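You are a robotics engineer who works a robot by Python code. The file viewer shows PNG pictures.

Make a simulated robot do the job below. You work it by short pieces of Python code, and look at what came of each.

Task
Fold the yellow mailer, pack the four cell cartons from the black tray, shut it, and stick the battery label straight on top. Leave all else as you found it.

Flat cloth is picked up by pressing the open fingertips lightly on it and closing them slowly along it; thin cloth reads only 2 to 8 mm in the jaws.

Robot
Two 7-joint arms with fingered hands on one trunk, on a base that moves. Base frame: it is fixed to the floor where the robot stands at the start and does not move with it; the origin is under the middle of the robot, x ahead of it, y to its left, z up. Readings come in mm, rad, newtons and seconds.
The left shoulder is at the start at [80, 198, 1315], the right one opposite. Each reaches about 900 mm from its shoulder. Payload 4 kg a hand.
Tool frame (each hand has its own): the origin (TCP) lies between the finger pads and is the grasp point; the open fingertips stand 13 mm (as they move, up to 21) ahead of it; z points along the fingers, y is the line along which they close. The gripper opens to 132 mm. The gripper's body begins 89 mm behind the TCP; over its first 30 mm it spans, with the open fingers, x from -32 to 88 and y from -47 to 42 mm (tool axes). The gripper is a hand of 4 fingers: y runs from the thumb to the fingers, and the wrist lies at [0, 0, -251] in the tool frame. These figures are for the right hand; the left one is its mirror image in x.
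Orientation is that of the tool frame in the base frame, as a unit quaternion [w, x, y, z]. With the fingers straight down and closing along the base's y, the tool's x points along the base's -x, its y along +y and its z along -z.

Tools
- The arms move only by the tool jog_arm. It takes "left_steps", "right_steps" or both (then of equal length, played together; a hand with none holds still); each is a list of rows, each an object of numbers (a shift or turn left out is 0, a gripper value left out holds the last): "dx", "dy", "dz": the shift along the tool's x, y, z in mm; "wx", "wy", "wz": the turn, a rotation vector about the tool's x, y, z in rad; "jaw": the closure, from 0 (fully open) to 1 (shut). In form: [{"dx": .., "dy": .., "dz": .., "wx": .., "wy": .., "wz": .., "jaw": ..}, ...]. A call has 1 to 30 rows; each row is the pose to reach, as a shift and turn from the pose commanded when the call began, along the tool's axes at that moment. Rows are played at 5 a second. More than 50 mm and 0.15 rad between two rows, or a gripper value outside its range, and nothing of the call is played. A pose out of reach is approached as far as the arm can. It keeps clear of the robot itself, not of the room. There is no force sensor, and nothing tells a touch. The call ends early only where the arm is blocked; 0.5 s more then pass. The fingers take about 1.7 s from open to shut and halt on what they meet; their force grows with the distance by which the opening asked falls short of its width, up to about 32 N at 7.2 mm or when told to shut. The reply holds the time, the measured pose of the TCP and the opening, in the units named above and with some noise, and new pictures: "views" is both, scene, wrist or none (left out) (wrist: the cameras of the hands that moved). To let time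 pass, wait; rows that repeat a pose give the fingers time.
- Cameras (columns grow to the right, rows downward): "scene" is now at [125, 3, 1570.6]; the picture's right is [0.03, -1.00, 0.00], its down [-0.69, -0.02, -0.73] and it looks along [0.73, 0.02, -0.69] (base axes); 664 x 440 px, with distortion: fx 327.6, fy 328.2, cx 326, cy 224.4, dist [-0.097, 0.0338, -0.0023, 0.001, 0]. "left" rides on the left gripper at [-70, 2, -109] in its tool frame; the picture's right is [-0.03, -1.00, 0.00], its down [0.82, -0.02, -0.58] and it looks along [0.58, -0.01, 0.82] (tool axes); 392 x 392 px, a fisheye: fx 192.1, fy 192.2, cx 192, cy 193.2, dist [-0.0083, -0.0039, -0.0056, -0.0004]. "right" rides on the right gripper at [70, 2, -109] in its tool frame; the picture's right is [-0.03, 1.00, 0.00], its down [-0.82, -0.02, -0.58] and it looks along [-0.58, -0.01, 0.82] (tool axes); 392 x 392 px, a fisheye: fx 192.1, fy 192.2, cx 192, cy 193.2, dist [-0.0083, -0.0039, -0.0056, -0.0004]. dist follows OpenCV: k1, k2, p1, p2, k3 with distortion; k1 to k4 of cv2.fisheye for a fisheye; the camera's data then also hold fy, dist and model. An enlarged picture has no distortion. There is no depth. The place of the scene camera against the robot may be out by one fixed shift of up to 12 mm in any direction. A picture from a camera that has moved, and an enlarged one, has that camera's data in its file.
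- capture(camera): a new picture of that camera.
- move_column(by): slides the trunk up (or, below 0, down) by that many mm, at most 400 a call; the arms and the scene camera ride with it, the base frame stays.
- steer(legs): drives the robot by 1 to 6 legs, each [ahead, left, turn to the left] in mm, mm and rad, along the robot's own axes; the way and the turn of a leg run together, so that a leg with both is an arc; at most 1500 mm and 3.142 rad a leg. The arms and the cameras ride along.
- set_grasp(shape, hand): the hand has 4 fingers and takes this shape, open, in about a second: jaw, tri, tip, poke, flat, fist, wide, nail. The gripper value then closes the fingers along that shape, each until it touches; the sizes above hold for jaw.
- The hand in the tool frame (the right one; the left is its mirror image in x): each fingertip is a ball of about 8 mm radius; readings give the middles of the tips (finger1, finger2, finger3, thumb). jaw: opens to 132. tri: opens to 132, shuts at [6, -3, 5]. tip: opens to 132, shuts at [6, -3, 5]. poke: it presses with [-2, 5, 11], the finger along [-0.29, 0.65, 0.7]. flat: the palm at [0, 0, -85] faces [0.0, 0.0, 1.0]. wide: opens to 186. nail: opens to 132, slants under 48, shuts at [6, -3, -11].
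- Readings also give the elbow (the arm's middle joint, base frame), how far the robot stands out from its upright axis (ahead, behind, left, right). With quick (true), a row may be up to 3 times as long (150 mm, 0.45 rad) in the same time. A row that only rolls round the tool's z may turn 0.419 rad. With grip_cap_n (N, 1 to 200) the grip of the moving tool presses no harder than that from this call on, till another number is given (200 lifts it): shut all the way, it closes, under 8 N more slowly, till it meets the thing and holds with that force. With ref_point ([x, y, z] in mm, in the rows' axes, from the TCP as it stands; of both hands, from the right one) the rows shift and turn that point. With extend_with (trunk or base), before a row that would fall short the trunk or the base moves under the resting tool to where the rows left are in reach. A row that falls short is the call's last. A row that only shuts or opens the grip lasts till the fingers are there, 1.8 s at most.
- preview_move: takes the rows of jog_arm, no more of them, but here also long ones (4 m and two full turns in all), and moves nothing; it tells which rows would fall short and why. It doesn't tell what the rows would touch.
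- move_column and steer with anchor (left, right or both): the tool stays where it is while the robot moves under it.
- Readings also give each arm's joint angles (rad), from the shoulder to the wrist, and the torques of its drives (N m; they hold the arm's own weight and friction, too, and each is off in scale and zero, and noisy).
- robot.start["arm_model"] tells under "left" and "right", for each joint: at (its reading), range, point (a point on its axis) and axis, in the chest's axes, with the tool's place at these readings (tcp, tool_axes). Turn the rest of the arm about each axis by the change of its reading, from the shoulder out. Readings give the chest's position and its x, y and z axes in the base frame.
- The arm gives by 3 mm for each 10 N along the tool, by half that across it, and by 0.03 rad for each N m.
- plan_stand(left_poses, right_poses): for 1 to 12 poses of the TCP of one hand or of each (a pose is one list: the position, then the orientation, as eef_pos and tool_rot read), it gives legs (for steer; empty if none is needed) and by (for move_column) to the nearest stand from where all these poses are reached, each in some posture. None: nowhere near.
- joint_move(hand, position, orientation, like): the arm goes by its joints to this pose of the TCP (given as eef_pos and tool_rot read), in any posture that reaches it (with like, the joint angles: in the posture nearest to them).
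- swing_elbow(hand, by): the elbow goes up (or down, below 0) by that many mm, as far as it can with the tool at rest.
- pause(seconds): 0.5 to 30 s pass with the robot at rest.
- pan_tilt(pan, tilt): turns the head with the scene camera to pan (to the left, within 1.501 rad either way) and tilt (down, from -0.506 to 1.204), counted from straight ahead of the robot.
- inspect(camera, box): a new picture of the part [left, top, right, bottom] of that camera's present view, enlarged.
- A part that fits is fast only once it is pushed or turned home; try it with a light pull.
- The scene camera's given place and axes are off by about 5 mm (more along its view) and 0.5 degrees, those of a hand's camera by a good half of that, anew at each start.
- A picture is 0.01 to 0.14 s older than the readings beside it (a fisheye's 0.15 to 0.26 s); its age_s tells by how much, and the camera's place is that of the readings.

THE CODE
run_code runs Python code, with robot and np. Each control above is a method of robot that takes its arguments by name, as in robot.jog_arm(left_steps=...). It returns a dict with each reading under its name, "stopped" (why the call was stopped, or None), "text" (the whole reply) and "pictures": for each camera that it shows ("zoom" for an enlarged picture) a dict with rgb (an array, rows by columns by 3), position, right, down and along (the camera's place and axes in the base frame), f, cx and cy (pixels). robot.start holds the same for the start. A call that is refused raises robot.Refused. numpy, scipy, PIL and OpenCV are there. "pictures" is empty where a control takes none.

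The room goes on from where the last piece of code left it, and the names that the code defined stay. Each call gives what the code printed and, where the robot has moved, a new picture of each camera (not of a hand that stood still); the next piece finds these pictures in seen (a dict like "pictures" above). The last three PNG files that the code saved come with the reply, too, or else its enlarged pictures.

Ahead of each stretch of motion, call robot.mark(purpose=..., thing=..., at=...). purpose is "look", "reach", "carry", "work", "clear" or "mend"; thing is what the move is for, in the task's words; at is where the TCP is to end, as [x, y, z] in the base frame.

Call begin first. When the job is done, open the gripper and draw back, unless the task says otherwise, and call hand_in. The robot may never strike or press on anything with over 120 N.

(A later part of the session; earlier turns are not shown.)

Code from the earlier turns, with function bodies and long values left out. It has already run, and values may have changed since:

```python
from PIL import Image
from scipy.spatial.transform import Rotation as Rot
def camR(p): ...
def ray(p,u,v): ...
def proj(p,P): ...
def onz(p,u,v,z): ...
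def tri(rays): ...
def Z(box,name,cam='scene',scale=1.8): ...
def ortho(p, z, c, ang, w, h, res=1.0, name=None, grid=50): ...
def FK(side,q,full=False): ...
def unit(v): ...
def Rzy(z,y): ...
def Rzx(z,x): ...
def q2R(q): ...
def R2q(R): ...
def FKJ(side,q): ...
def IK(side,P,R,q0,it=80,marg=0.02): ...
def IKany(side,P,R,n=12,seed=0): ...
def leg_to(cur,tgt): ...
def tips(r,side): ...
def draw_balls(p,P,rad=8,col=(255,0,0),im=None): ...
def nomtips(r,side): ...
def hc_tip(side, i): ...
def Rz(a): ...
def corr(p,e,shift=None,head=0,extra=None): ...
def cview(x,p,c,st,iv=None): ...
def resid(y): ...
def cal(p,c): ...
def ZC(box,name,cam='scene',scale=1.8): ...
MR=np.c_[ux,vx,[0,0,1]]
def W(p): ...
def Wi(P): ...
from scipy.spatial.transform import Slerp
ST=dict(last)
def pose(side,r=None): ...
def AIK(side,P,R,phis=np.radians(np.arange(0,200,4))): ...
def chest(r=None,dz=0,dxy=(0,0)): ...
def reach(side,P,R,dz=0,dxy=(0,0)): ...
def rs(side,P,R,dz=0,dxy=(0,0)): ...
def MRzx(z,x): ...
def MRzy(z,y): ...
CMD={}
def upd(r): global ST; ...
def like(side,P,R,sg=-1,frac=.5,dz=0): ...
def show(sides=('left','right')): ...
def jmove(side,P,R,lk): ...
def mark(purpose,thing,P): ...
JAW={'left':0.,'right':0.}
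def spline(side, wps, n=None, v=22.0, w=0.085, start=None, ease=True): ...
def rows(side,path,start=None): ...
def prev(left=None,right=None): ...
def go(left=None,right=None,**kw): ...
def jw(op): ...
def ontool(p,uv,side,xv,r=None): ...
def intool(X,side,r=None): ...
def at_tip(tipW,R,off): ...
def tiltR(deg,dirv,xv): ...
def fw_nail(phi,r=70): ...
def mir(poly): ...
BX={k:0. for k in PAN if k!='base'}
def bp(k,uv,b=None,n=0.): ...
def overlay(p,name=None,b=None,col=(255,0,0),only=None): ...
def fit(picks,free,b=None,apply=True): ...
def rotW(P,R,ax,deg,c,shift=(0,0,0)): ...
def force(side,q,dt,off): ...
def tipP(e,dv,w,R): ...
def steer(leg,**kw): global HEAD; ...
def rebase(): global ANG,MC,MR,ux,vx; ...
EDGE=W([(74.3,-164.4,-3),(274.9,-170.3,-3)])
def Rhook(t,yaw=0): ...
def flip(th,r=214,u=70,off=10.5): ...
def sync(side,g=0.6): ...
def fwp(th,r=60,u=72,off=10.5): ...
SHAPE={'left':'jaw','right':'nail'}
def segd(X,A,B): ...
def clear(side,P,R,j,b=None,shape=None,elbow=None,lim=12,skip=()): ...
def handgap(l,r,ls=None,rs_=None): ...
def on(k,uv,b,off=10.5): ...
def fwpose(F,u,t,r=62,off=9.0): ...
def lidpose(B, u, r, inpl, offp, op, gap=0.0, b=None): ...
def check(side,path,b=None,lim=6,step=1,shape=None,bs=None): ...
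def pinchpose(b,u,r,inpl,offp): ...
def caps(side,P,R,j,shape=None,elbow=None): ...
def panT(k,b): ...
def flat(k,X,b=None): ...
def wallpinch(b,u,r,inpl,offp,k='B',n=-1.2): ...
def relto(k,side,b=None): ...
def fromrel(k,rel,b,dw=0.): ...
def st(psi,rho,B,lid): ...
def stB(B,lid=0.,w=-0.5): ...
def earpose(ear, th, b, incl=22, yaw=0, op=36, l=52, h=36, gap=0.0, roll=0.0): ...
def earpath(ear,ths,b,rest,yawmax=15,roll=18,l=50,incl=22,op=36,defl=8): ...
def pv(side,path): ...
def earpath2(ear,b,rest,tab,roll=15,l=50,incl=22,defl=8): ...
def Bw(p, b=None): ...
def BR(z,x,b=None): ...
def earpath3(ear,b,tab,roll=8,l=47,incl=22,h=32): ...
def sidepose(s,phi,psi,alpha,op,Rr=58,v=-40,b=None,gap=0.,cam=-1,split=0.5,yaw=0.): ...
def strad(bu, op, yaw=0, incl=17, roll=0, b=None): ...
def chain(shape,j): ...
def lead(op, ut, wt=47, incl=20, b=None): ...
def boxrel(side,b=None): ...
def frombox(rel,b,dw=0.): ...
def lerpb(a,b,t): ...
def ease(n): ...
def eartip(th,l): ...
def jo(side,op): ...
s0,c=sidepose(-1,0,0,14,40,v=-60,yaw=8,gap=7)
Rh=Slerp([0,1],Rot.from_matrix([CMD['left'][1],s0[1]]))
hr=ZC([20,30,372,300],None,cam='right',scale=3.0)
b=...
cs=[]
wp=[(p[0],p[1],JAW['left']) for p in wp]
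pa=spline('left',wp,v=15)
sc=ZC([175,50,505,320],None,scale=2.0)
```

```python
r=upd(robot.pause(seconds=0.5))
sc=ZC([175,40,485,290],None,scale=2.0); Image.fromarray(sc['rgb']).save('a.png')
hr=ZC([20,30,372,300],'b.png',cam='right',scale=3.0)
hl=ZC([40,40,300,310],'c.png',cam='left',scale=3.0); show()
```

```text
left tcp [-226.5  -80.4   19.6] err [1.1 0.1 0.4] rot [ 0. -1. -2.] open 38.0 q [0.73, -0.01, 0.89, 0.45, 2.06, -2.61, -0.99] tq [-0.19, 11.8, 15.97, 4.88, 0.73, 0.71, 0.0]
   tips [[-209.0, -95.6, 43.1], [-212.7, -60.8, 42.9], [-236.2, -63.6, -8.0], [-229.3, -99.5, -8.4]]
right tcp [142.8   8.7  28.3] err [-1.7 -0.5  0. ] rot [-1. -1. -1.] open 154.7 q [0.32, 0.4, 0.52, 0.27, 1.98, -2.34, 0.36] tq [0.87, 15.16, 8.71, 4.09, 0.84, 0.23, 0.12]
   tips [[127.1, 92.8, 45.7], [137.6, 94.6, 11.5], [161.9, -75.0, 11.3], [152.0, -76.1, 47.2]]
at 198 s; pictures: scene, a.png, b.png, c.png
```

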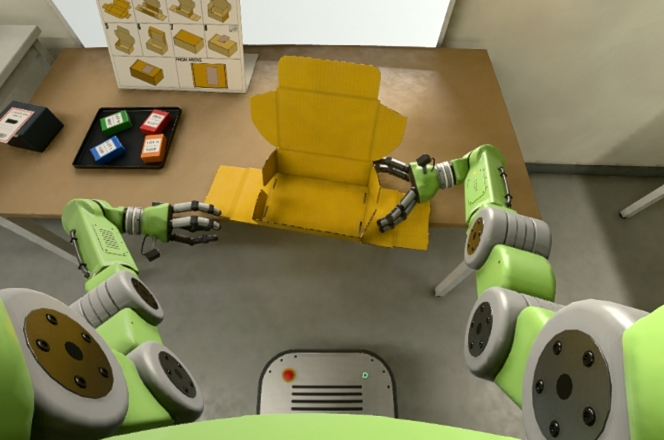

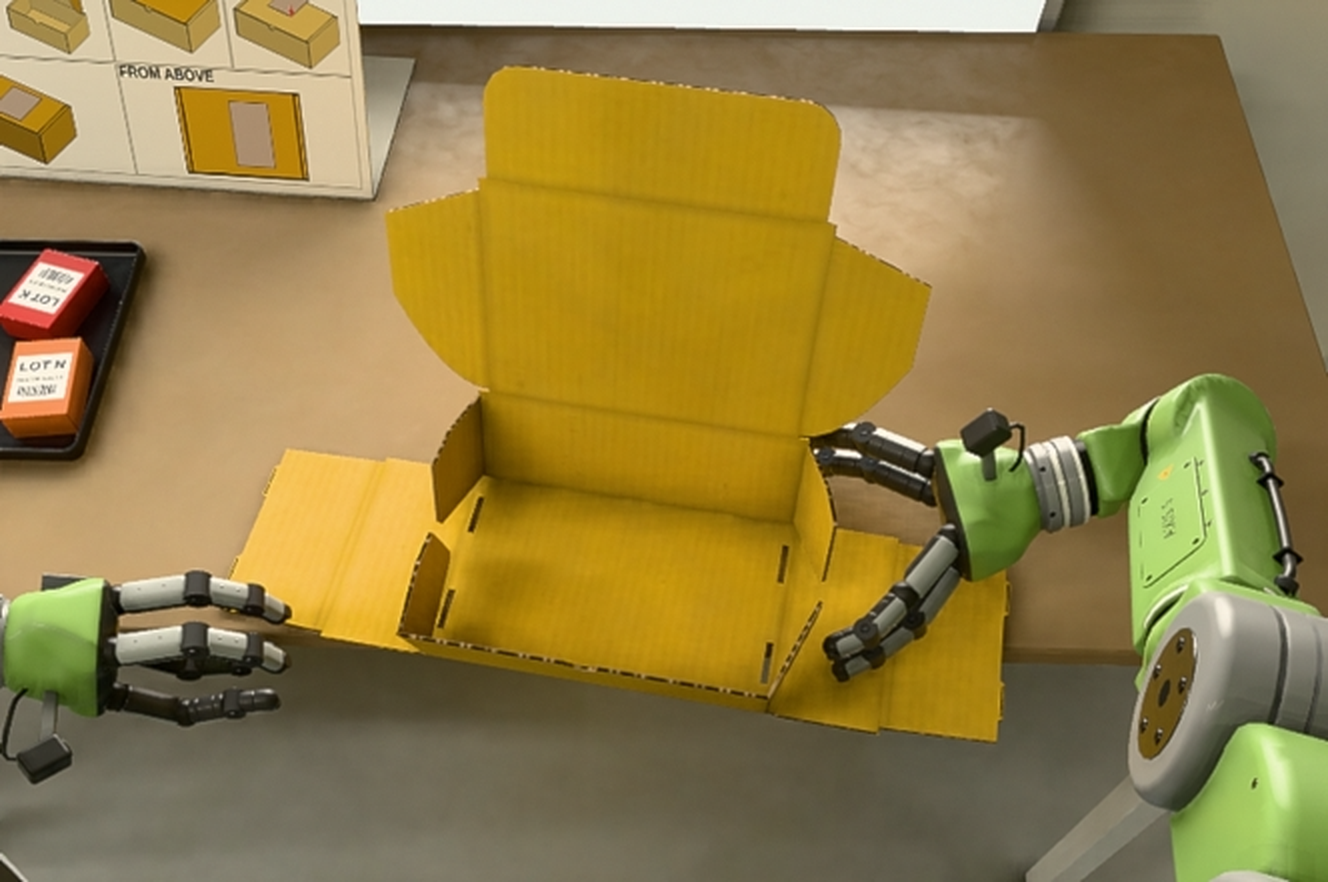

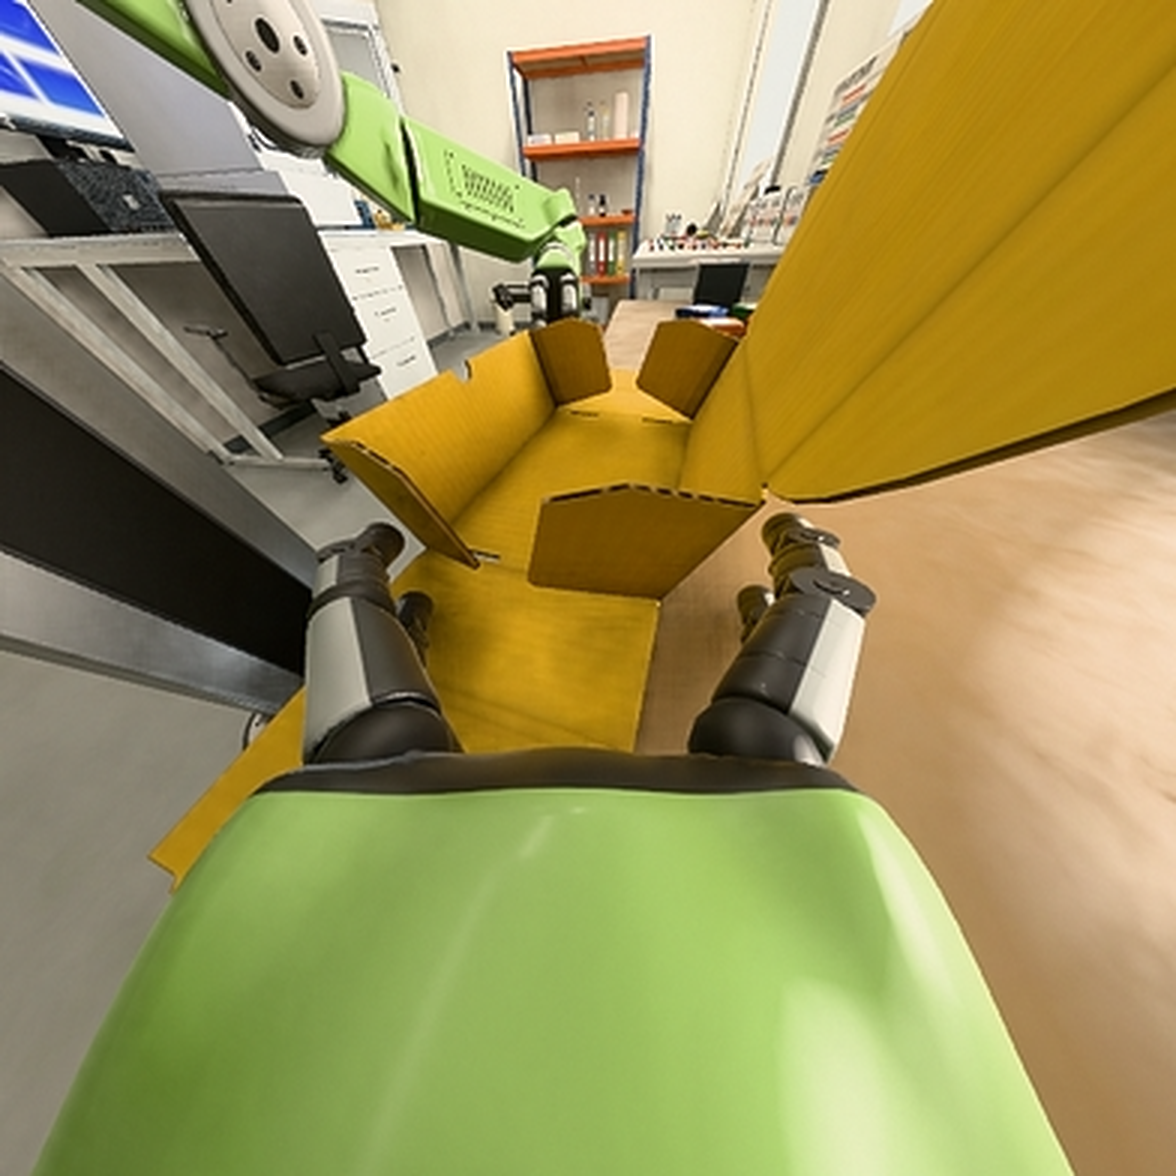

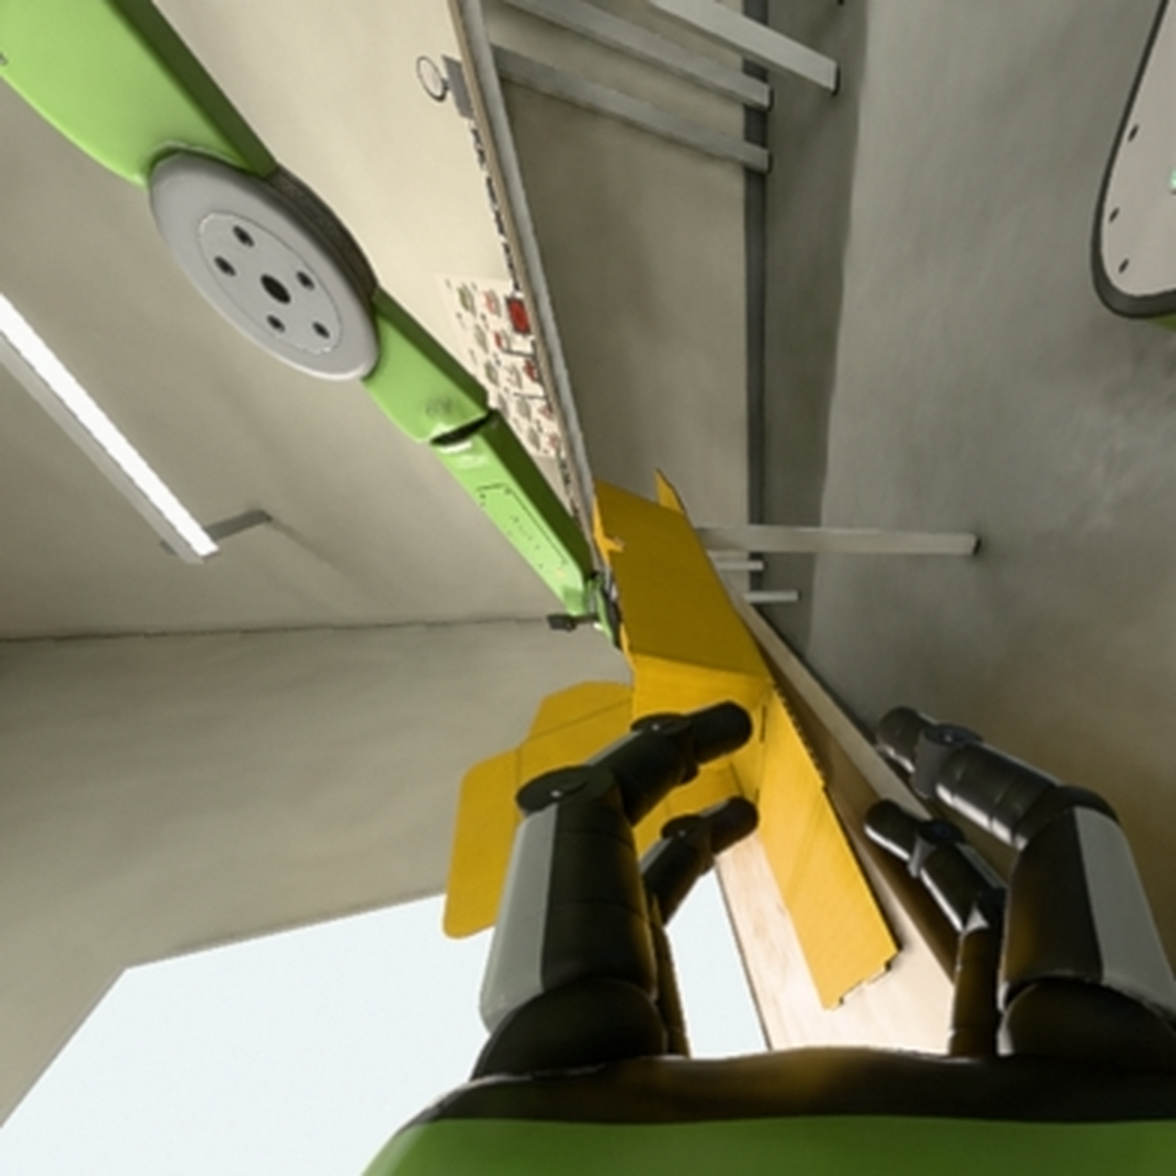

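```python
A=np.array
pk=[(sc,'iR',(271.7,-70.7),A([996,741])),(sc,'oR',(194.5,-77.6),A([877,732])),(sc,'base',(114.4,56),A([785,546])),(sc,'base',(114.4,-56),A([765,683])),(sc,'base',(-114.4,56),A([481,497])),(sc,'base',(-114.4,-25),A([451,591])),
(sc,'F',(118.3,-149),A([768,697])),(sc,'F',(-118.3,-149),A([399,633])),(sc,'lid',(-110,299),A([480,178])),(sc,'lid',(110,299),A([836,225])),(sc,'B',(118.3,149.3),A([808,439])),(sc,'B',(-118.3,149.3),A([481,390])),
(sc,'iL',(-271.7,70.7),A([287,451])),(sc,'oL',(-194.5,-77.6),A([321,637])),(sc,'eBL',(-190,84),A([437,518])),(sc,'eFL',(-190,-131.3),A([430,534])),(sc,'eBR',(190,84),A([824,579])),(sc,'eFR',(190,-131.3),A([820,603])),
(hr,'F',(118.3,-149),A([322,437])),(hr,'eBR',(190,131.3),A([542,502])),(hr,'eFR',(190,-84),A([477,566])),(hl,'iL',(-271.7,-70.7),A([897,951])),(hl,'iL',(-271.7,70.7),A([833,1008]))]
b=dict(BX);b.update(u=5,v=-5,yaw=-10,F=72,B=68,eBL=80,eFL=80)
fit(pk,['u','v','yaw','F','B','lid','eBL','eFL','eBR','eFR','oL'],b=b); overlay(sc,'a.png'); overlay(hl,'c.png')
print([flat('base',t).round(1) for t in tips(ST,'right')]); print(clear('right',*pose('right'),JAW['right']),clear('left',*pose('left'),JAW['left']))
print('edge',[flat('base',e).round() for e in EDGE])
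```

```text
{'u': 6.2, 'v': -7.8, 'yaw': -9.3, 'F': 72.7, 'B': 71.6, 'lid': -0.8, 'eBL': 79.5, 'eFL': 91.0, 'eBR': 69.9, 'eFR': 71.7, 'oL': -0.2} res [0, 2, 2, 0, 2, 0, -1, 0, 0, 0, 1, -1, 3, 0, -2, 0, -1, -1, 2, 0, 3, 1, -3, 0, 0, -1, 0, -1, -1, 3, 0, -2, 0, 2, 2, -1, -3, 0, 3, 0, 1, 0, 5, 2, -5, 4]
[array([103. , 118.9,  45.7]), array([113. , 122.4,  11.5]), array([164.5, -41. ,  11.3]), array([154.9, -43.7,  47.2])]
{'eFR:tip-': 10, 'oR:tip-': 4, 'oR:mid-': 8, 'sR:mid-': 11, 'iR:block': 12, 'table:tip+': 6} {'table:tip-': 4}
edge [array([ 70., -33.,  -3.]), array([268.,   0.,  -3.])]
at 198 s; pictures: a.png, c.png
```

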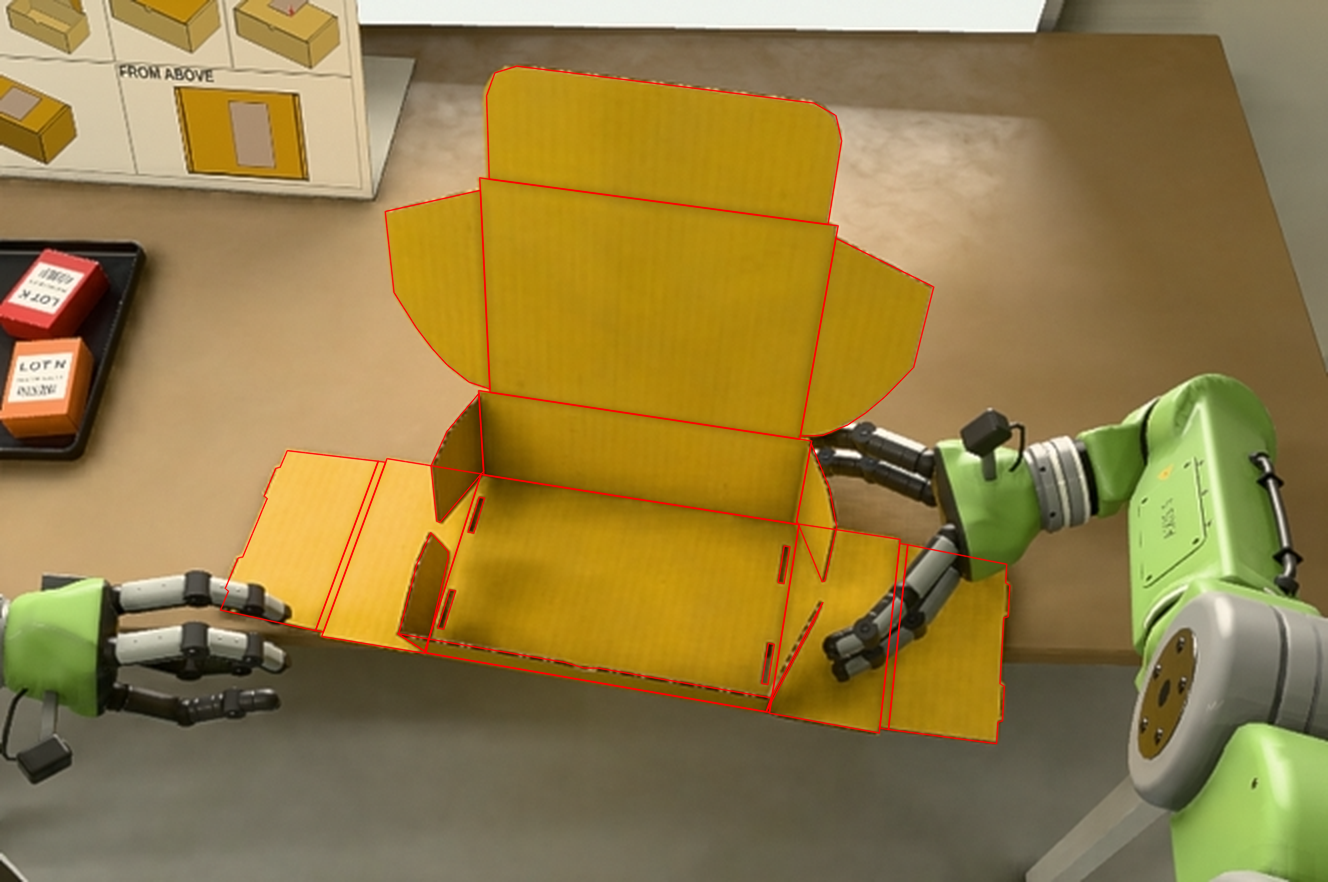

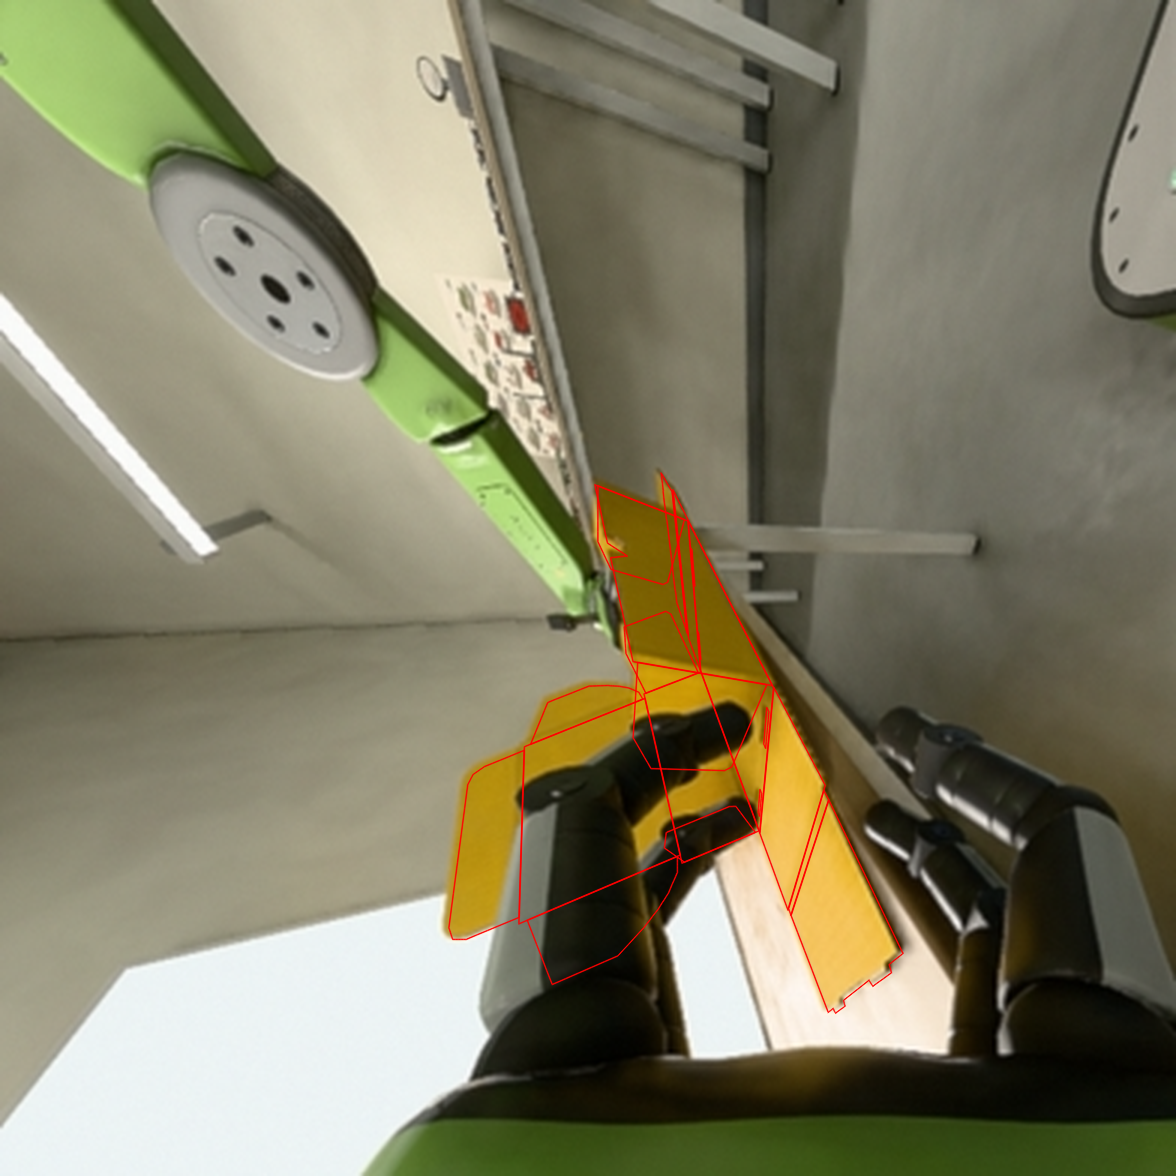

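```python
BX['oL']=0
def endpose(side,op,ut,wt=47,incl=20,b=None,v=0.,yaw=0.):
    # hand over one end, pointing inward, closing along v; upper tips at |u|=ut, w=wt
    s=1 if side=='right' else -1; a=np.radians(incl); Q=Rz(np.radians(yaw)); R=BR(Q@(-s*np.cos(a),0,-np.sin(a)),(0,0,s),b); j=jo(side,op); t=chain(SHAPE[side],j)[3]
    return (Bw((s*ut,v,wt),b)-R@np.array([18*s,0,t[1]]),R,j)
RH=endpose('right',66,156,9.3+33.8-5); RH0=endpose('right',66,158,9.3+33.8+7)
P,R=CMD['right']
pr=spline('right',[(P+MR@np.array([36,-3,7.]),None,jo('right',140)),(RH0[0]+MR@np.array([8,14,2.]),None,jo('right',90)),RH0],v=14,w=0.06)
pr+=spline('right',[RH],n=2,start=RH0)
print(len(pr)); check('right',pr,lim=6); print(pv('right',pr))
LA=endpose('left',186,140,50); P,R=CMD['left']; Rh=Slerp([0,1],Rot.from_matrix([R,LA[1]]))
pl=spline('left',[(P+MR@np.array([0,-4,36.]),Rh(0.1).as_matrix()),(Bw((-215,-45,72)),Rh(0.6).as_matrix(),jo('left',70)),(Bw((-180,-3,45)),Rh(0.97).as_matrix(),jo('left',170)),LA],v=20,w=0.12)
print(len(pl)); check('left',pl,lim=8); print(pv('left',pl))
for op,ut,wt,incl,F in((186,112,43.5,19,73),(186,104,43.5,18,82),(168,102,44,17,87),(158,101,44,17,91)):
    p=endpose('left',op,ut,wt,incl); c=dict(BX);c.update(F=F,B=F); print(op,flat('base',p[0]).round(),clear('left',*p,b=c,lim=6),rs('left',*p[:2]).split('|')[1])
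```

```text
14
   right 0 {'oR:tip-': 5}
   right 12 {'oR:tip+': 2, 'table:tip+': 5}
   right 13 {'oR:tip+': -3, 'oR:mid-': 1, 'sR:tip-': 5, 'sR:mid-': 3, 'iR:mid-': 5, 'table:tip+': -1}
every row is in reach
18
left hand would fall short: row 15 (row 15: the arm is stretched; short by 12.0 mm and 0.052 rad; another posture of the arm reaches the last pose; with extend_with the robot looks for a place from which the rows are in reach)
186 [-107.   -0.   23.] {'F:tip-': -5, 'F:mid-': 0, 'B:tip+': -5, 'B:mid+': 0, 'eFL:tip-': -4, 'eFL:mid-': -2, 'eBL:tip+': -4, 'eBL:mid+': -2, 'table:tip+': 4}  n4 q1 0.3 q5 1.7..2.0 q6 -2.4..-2.2 q7 -0.0..0.4
186 [-99.  -0.  23.] {'F:tip-': -2, 'F:mid-': -5, 'B:tip+': -2, 'B:mid+': -5, 'eFL:tip-': -1, 'eFL:mid-': -5, 'eBL:tip+': -2, 'eBL:mid+': -5, 'table:tip+': 4}  n3 q1 0.3 q5 1.9..2.0 q6 -2.4..-2.3 q7 0.2..0.4
168 [-102.    0.   25.] {'F:tip-': -4, 'F:mid-': -6, 'B:tip+': -4, 'B:mid+': -7, 'eFL:tip-': -4, 'eFL:mid-': -6, 'eBL:tip+': -4, 'eBL:mid+': -6, 'table:tip+': 5}  n4 q1 0.3 q5 1.9..2.0 q6 -2.4..-2.3 q7 0.2..0.4
158 [-104.    0.   26.] {'base:tip-': 6, 'F:tip-': -5, 'F:mid-': -7, 'B:tip+': -5, 'B:mid+': -7, 'eFL:tip-': -4, 'eFL:mid-': -6, 'eBL:tip+': -4, 'eBL:mid+': -7, 'oL:mid-': 6, 'table:tip+': 5}  n4 q1 0.3 q5 1.9..2.0 q6 -2.5..-2.3 q7 0.2..0.4
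at 198 s; pictures: scene
```

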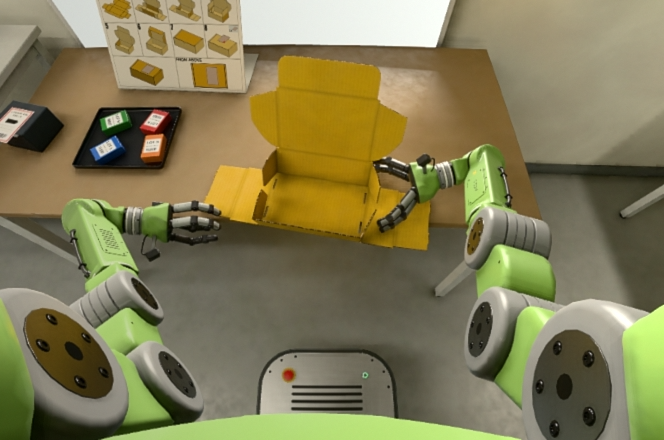

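```python
LA=endpose('left',186,136,48); P,R=CMD['left']; Rh=Slerp([0,1],Rot.from_matrix([R,LA[1]]))
print(rs('left',*LA[:2]))
pl=spline('left',[(P+MR@np.array([2,-4,36.]),Rh(0.1).as_matrix()),(Bw((-205,-48,72)),Rh(0.6).as_matrix(),jo('left',80)),(Bw((-165,-8,48)),Rh(0.93).as_matrix(),jo('left',176)),LA],v=18,w=0.12)
print(len(pl)); check('left',pl,lim=8); print(pv('left',pl))
for t in[(0,0,14,40),(45,0,28,52),(90,0,46,58),(90,90,66,56),(90,180,90,8)]:
    p,c=sidepose(1,*t,v=-45 if t[0]==0 else -20,yaw=4 if t[0]==0 else 0,gap=7 if t[0]==0 else 0); print(t,Wi(p[0]).round(),rs('right',*p[:2]).split('|')[1],clear('right',*p,b=c,lim=20) if t[0]==0 else '')
```

```text
none | n6 q1 0.4 q5 1.8..2.0 q6 -2.5..-2.2 q7 0.0..0.4
17
every row is in reach
(0, 0, 14, 40) [259. -96. -63.]  n4 q1 0.8 q5 1.9..2.0 q6 -2.4..-2.3 q7 -1.5..-1.2 {'iR:tip+': 13, 'iR:mid+': 6, 'table:tip+': 16}
(45, 0, 28, 52) [245. -67.  55.]  n7 q1 0.6 q5 1.8..2.3 q6 -2.8..-2.3 q7 -1.2..-0.4 
(90, 0, 46, 58) [161. -54. 110.]  n8 q1 0.3 q5 1.6..2.1 q6 -2.8..-2.2 q7 -0.7..0.1 
(90, 90, 66, 56) [101. -44.  78.]  n6 q1 -0.1 q5 1.1..1.6 q6 -2.7..-2.1 q7 -0.5..0.1 
(90, 180, 90, 8) [118. -47.  27.]  n6 q1 -0.3 q5 0.7..1.2 q6 -2.7..-2.1 q7 -0.4..0.1
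at 198 s; pictures: scene
```

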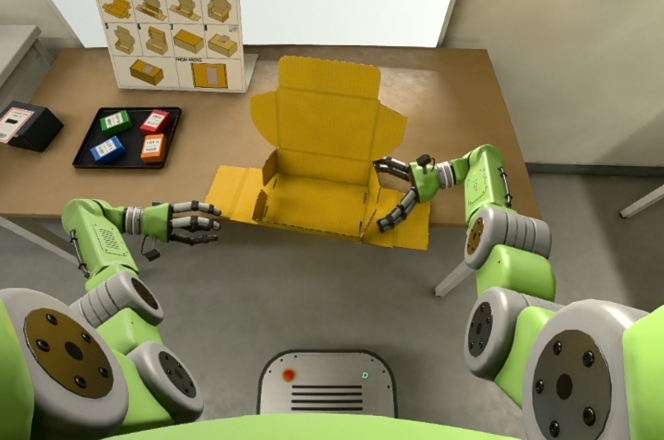

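```python
P,R=CMD['right']
pr=spline('right',[(P+MR@np.array([36,-3,9.]),None,jo('right',135)),(RH0[0]+MR@np.array([8,14,3.]),None,jo('right',66)),RH0],n=15)
pr+=spline('right',[RH],n=2,start=RH0); check('right',pr,lim=5)
mark('mend','front and back wall of the mailer',LA[0]); go(left=pl,right=pr); show()
sc=ZC([175,40,485,290],None,scale=2.0); overlay(sc,'a.png')
hl=ZC([10,30,382,300],None,cam='left',scale=3.0); overlay(hl,'c.png')
print([flat('base',t).round(1) for t in tips(ST,'left')])
```

```text
right 15 {'oR:tip+': 2}
   right 16 {'oR:tip+': -3, 'oR:mid-': 1, 'sR:mid-': 3, 'iR:mid-': 5, 'table:tip+': -1}
left tcp [-123.2   11.9   30.3] err [ 0.2 -1.6  3.1] rot [ 2. -3. -1.] open 131.6 q [0.36, 0.8, 0.17, 0.1, 1.85, -2.34, 0.18] tq [-0.08, 17.9, 15.54, 4.41, 0.61, 0.39, -0.05]
   tips [[-102.4, 92.2, 48.3], [-114.8, 90.0, 13.5], [-140.1, -64.7, 12.7], [-128.5, -68.5, 46.1]]
right tcp [171.1 -35.7  27.4] err [-0.  -0.8  4.4] rot [1. 4. 0.] open 65.6 q [0.47, -0.24, 1.0, 0.59, 1.93, -2.17, 0.44] tq [0.5, 7.35, 6.34, 3.07, -0.71, -0.25, 0.13]
   tips [[167.8, 5.1, 42.0], [178.3, 3.3, 8.6], [166.1, -76.3, 9.0], [153.9, -74.4, 42.4]]
[array([-123.4,   81.1,   48.3]), array([-135.2,   76.9,   13.5]), array([-135.1,  -79.9,   12.7]), array([-123.1,  -81.7,   46.1])]
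at 202 s; pictures: scene, right, left, a.png, c.png
```

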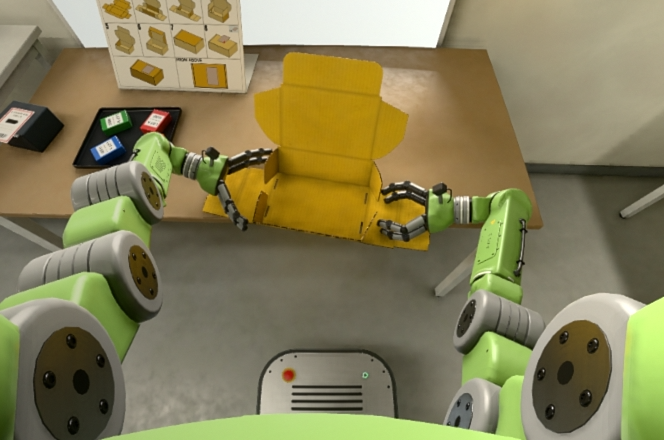

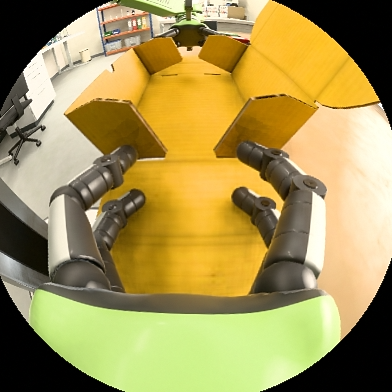

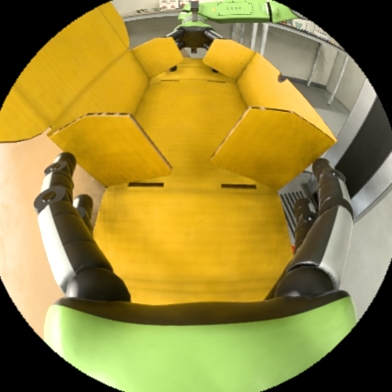

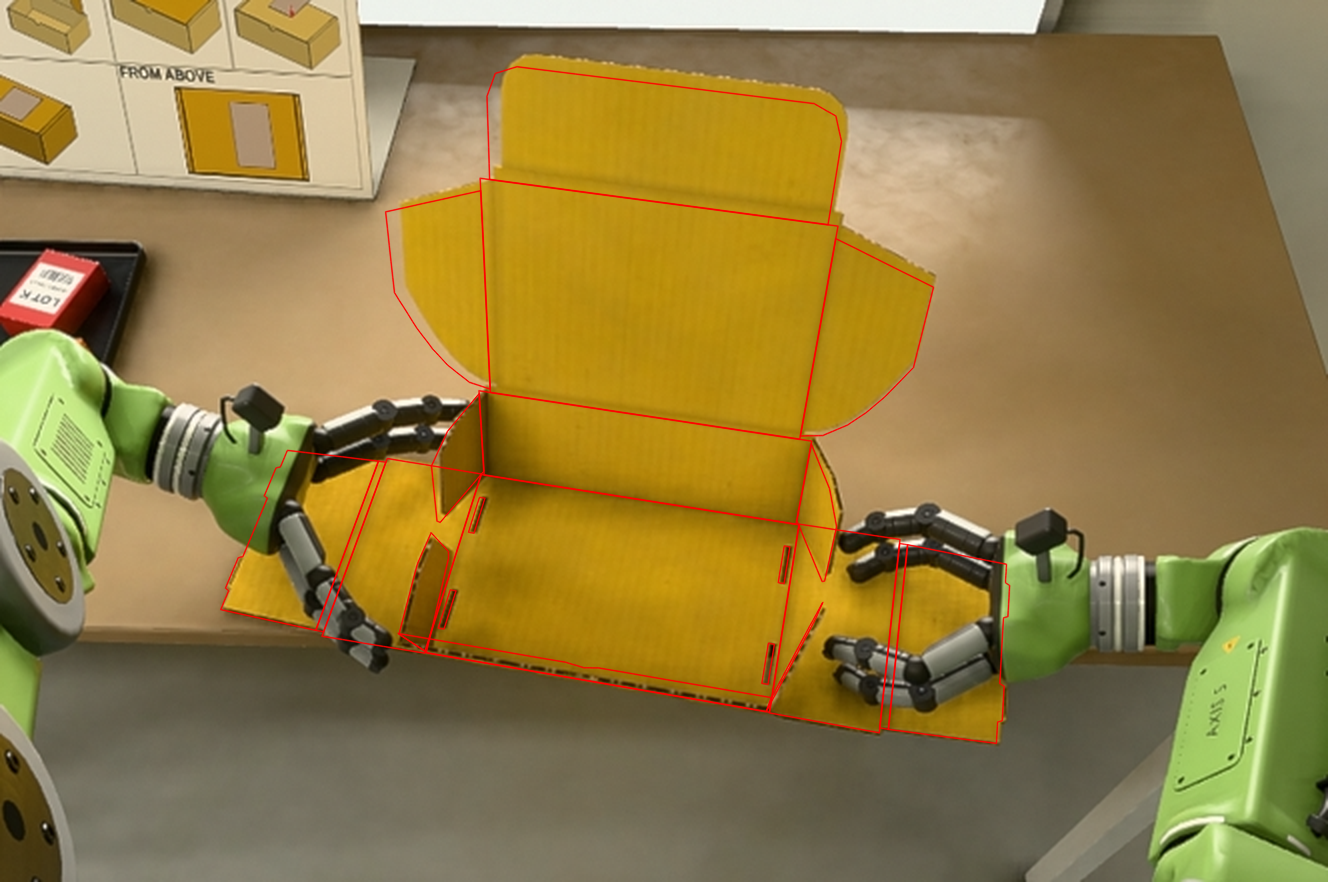

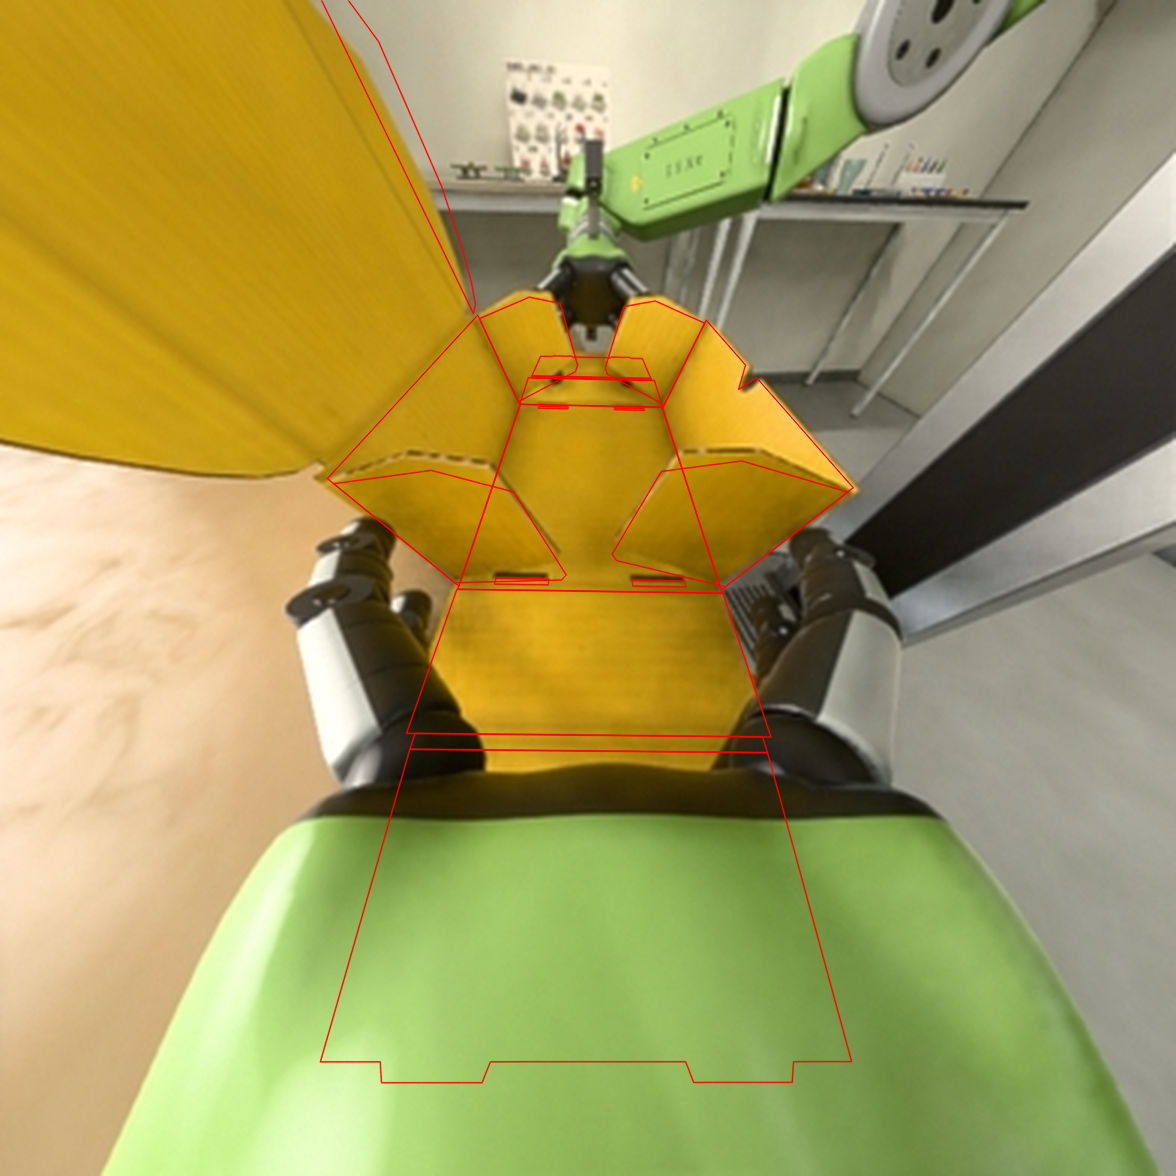

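```python
r=upd(robot.pause(seconds=0.5)); show()
sc=ZC([175,40,485,290],None,scale=2.0); hl=ZC([10,30,382,300],None,cam='left',scale=3.0)
Image.fromarray(sc['rgb']).save('a.png'); Image.fromarray(hl['rgb']).save('c.png')
print([flat('base',t).round(1) for t in tips(ST,'left')])
```

```text
left tcp [-123.3   13.3   29.5] err [ 0.1 -0.2  2.3] rot [ 4. -1. -0.] open 183.1 q [0.36, 0.79, 0.18, 0.1, 1.84, -2.34, 0.18] tq [0.02, 18.05, 15.14, 4.13, 0.71, 0.26, -0.01]
   tips [[-111.3, 114.2, 50.7], [-123.7, 115.3, 17.4], [-156.6, -83.1, 16.1], [-146.7, -84.1, 50.3]]
right tcp [171.  -35.6  27.4] err [-0.1 -0.7  4.4] rot [1. 4. 0.] open 65.6 q [0.47, -0.24, 1.0, 0.59, 1.93, -2.17, 0.44] tq [0.61, 7.24, 6.16, 3.07, -0.71, -0.21, 0.17]
   tips [[167.8, 5.2, 42.0], [178.3, 3.5, 8.6], [166.0, -76.2, 9.0], [153.8, -74.3, 42.4]]
[array([-135.7,  101.3,   50.7]), array([-148.2,  100.4,   17.4]), array([-148.5, -100.7,   16.1]), array([-138.6, -100.1,   50.3])]
at 202 s; pictures: scene, a.png, c.png
```

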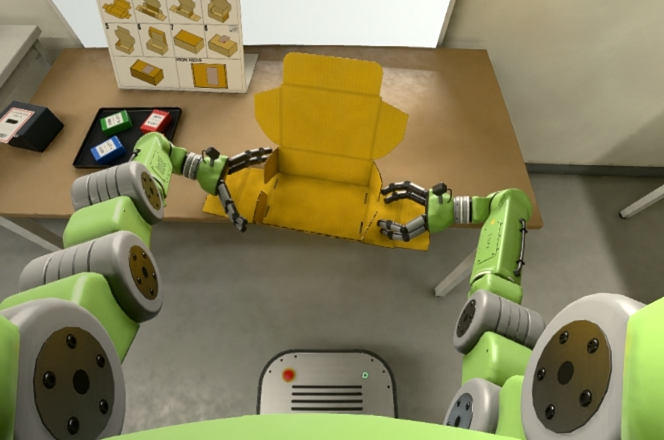

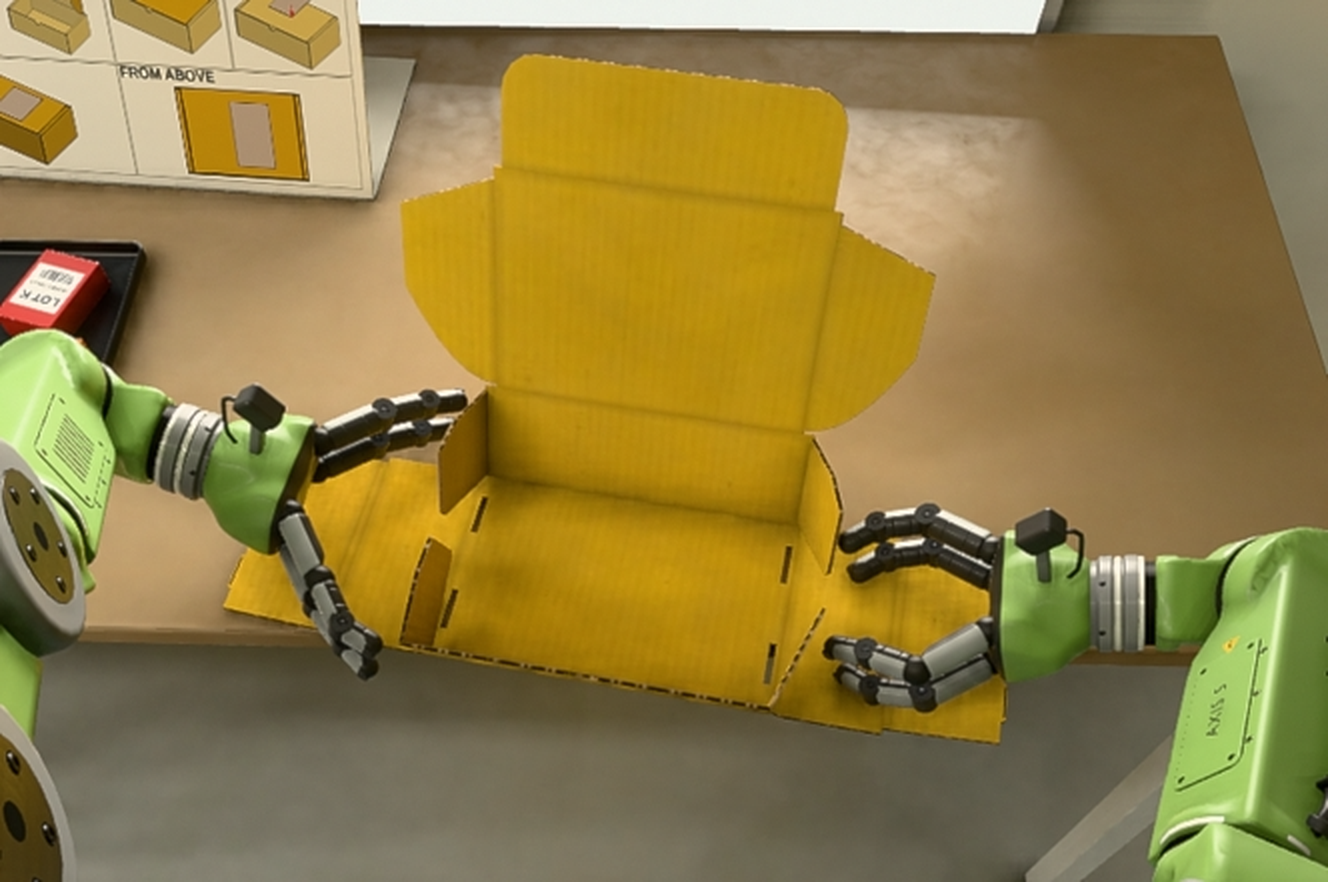

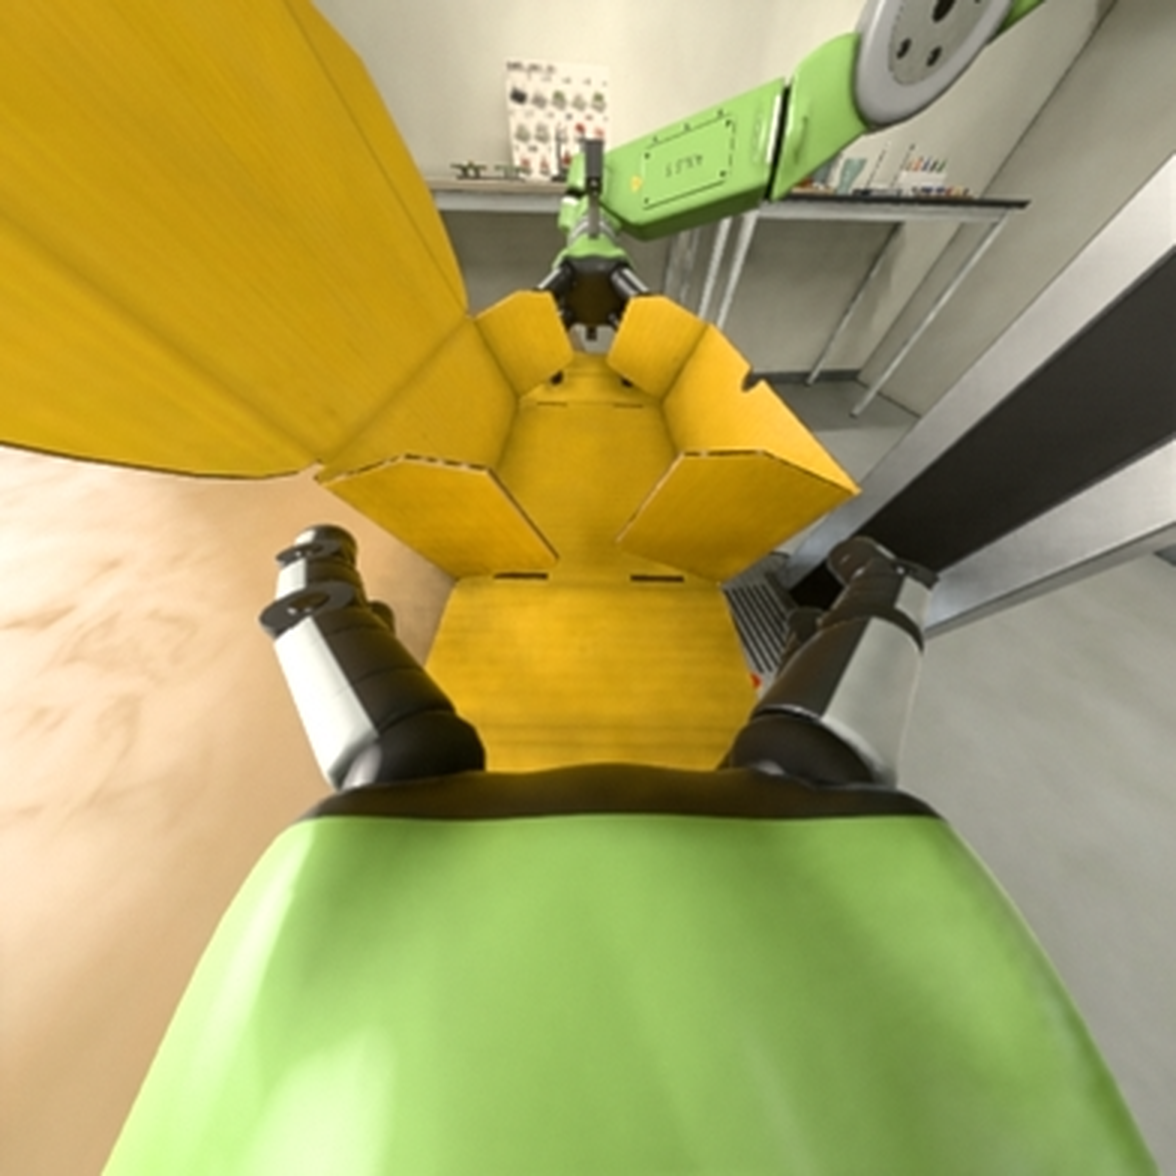

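```python
pk=[(sc,'iR',(271.7,-70.7),A([999,742])),(sc,'base',(114.4,56),A([789,547])),(sc,'base',(114.4,-56),A([768,683])),(sc,'base',(-114.4,56),A([485,497])),(sc,'base',(-114.4,-25),A([455,591])),
(sc,'F',(118.3,-149),A([771,708])),(sc,'F',(-118.3,-149),A([402,643])),(sc,'lid',(-110,299),A([496,166])),(sc,'lid',(110,299),A([843,213])),(sc,'B',(118.3,149.3),A([813,434])),(sc,'B',(-118.3,149.3),A([487,388])),(sc,'iL',(-271.7,-70.7),A([224,607])),
(hl,'F',(-118.3,-149),A([858,491])),(hl,'B',(-118.3,149.3),A([317,478])),(hl,'eBL',(-190,131.3),A([488,468])),(hl,'eFL',(-190,-131.3),A([683,454]))]
fit(pk,['u','v','yaw','F','B','lid','eBL','eFL'])
def cageL(fu,op,yaw=0,incl=18,roll=0,b=None):
    # left hand over the left end; fu = place of the upper front fingertip in the box frame
    a=np.radians(incl); Q=Rz(np.radians(yaw)); R=BR(Q@(np.cos(a),0,-np.sin(a)),(0,0,-1),b)
    R=Rot.from_rotvec(R[:,2]*np.radians(roll)).as_matrix()@R; j=1-op/186; t=chain('wide',j)[3]
    return (Bw(fu,b)-R@np.array([-18,-t[0],t[1]]),R,j)
PS=[(cageL((-126,-111,44),186,6),67,66),(cageL((-107,-111,43),186,7.5),67,66),(cageL((-107,-92,43.5),186,7.5),87,66),(cageL((-105,-93,43.5),186,3),87,66),(cageL((-103,-97,43.5),186,0),86,78),(cageL((-101,-88.5,44),161,0,17),89,89)]
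for p,F,B in PS:
    c=dict(BX);c.update(B=B,F=F); t=chain('wide',p[2])[3]
    print([flat('base',p[0]+p[1]@np.array([x,s*t[0],t[1]])).round().tolist() for s in(1,-1) for x in(-18,18)],clear('left',*p,b=c,lim=5),rs('left',*p[:2]).split('|')[1][:4])
```

```text
{'u': 8.9, 'v': -7.1, 'yaw': -9.5, 'F': 67.4, 'B': 65.7, 'lid': -0.2, 'eBL': 81.7, 'eFL': 92.0} res [1, 1, 1, -1, 0, 0, 1, 0, 2, -2, 2, -1, -2, -1, -1, 0, 2, 0, 3, 1, -1, -4, 1, 0, 5, -1, -1, 2, 1, 1, -1, 0]
[[-147.0, 90.0, 44.0], [-158.0, 89.0, 10.0], [-126.0, -111.0, 44.0], [-137.0, -112.0, 10.0]] {'table:tip+': 5}  n3 
[[-133.0, 90.0, 43.0], [-144.0, 88.0, 9.0], [-107.0, -111.0, 43.0], [-118.0, -112.0, 9.0]] {'F:tip-': -2, 'F:mid-': -3, 'eFL:tip-': -2, 'eFL:mid-': -3, 'eBL:tip+': 4, 'oL:tip+': 4, 'oL:mid+': 4, 'table:tip+': 4}  n4 
[[-133.0, 109.0, 43.0], [-144.0, 107.0, 9.0], [-107.0, -92.0, 43.0], [-118.0, -93.0, 9.0]] {'F:tip-': -3, 'F:mid-': -3, 'eFL:tip-': -2, 'eFL:mid-': -4, 'table:tip+': 4}  n3 
[[-116.0, 109.0, 43.0], [-127.0, 109.0, 9.0], [-105.0, -93.0, 43.0], [-116.0, -94.0, 9.0]] {'F:tip-': -4, 'F:mid-': -6, 'B:tip+': -2, 'B:mid+': 3, 'eFL:tip-': -4, 'eFL:mid-': -6, 'eBL:tip+': -2, 'eBL:mid+': 1, 'table:tip+': 4}  n3 
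[[-103.0, 106.0, 43.0], [-114.0, 106.0, 9.0], [-103.0, -97.0, 43.0], [-114.0, -97.0, 9.0]] {'F:tip-': -3, 'F:mid-': -6, 'B:tip+': -2, 'B:mid+': -5, 'eFL:tip-': -2, 'eFL:mid-': -6, 'eBL:tip+': -1, 'eBL:mid+': -5, 'table:tip+': 4}  n4 
[[-101.0, 89.0, 44.0], [-112.0, 89.0, 10.0], [-101.0, -88.0, 44.0], [-112.0, -88.0, 10.0]] {'F:tip-': -5, 'F:mid-': -8, 'B:tip+': -5, 'B:mid+': -7, 'eFL:tip-': -4, 'eFL:mid-': -7, 'eBL:tip+': -4, 'eBL:mid+': -7, 'table:tip+': 5}  n4
at 202 s; pictures: none, as the robot has not moved
```

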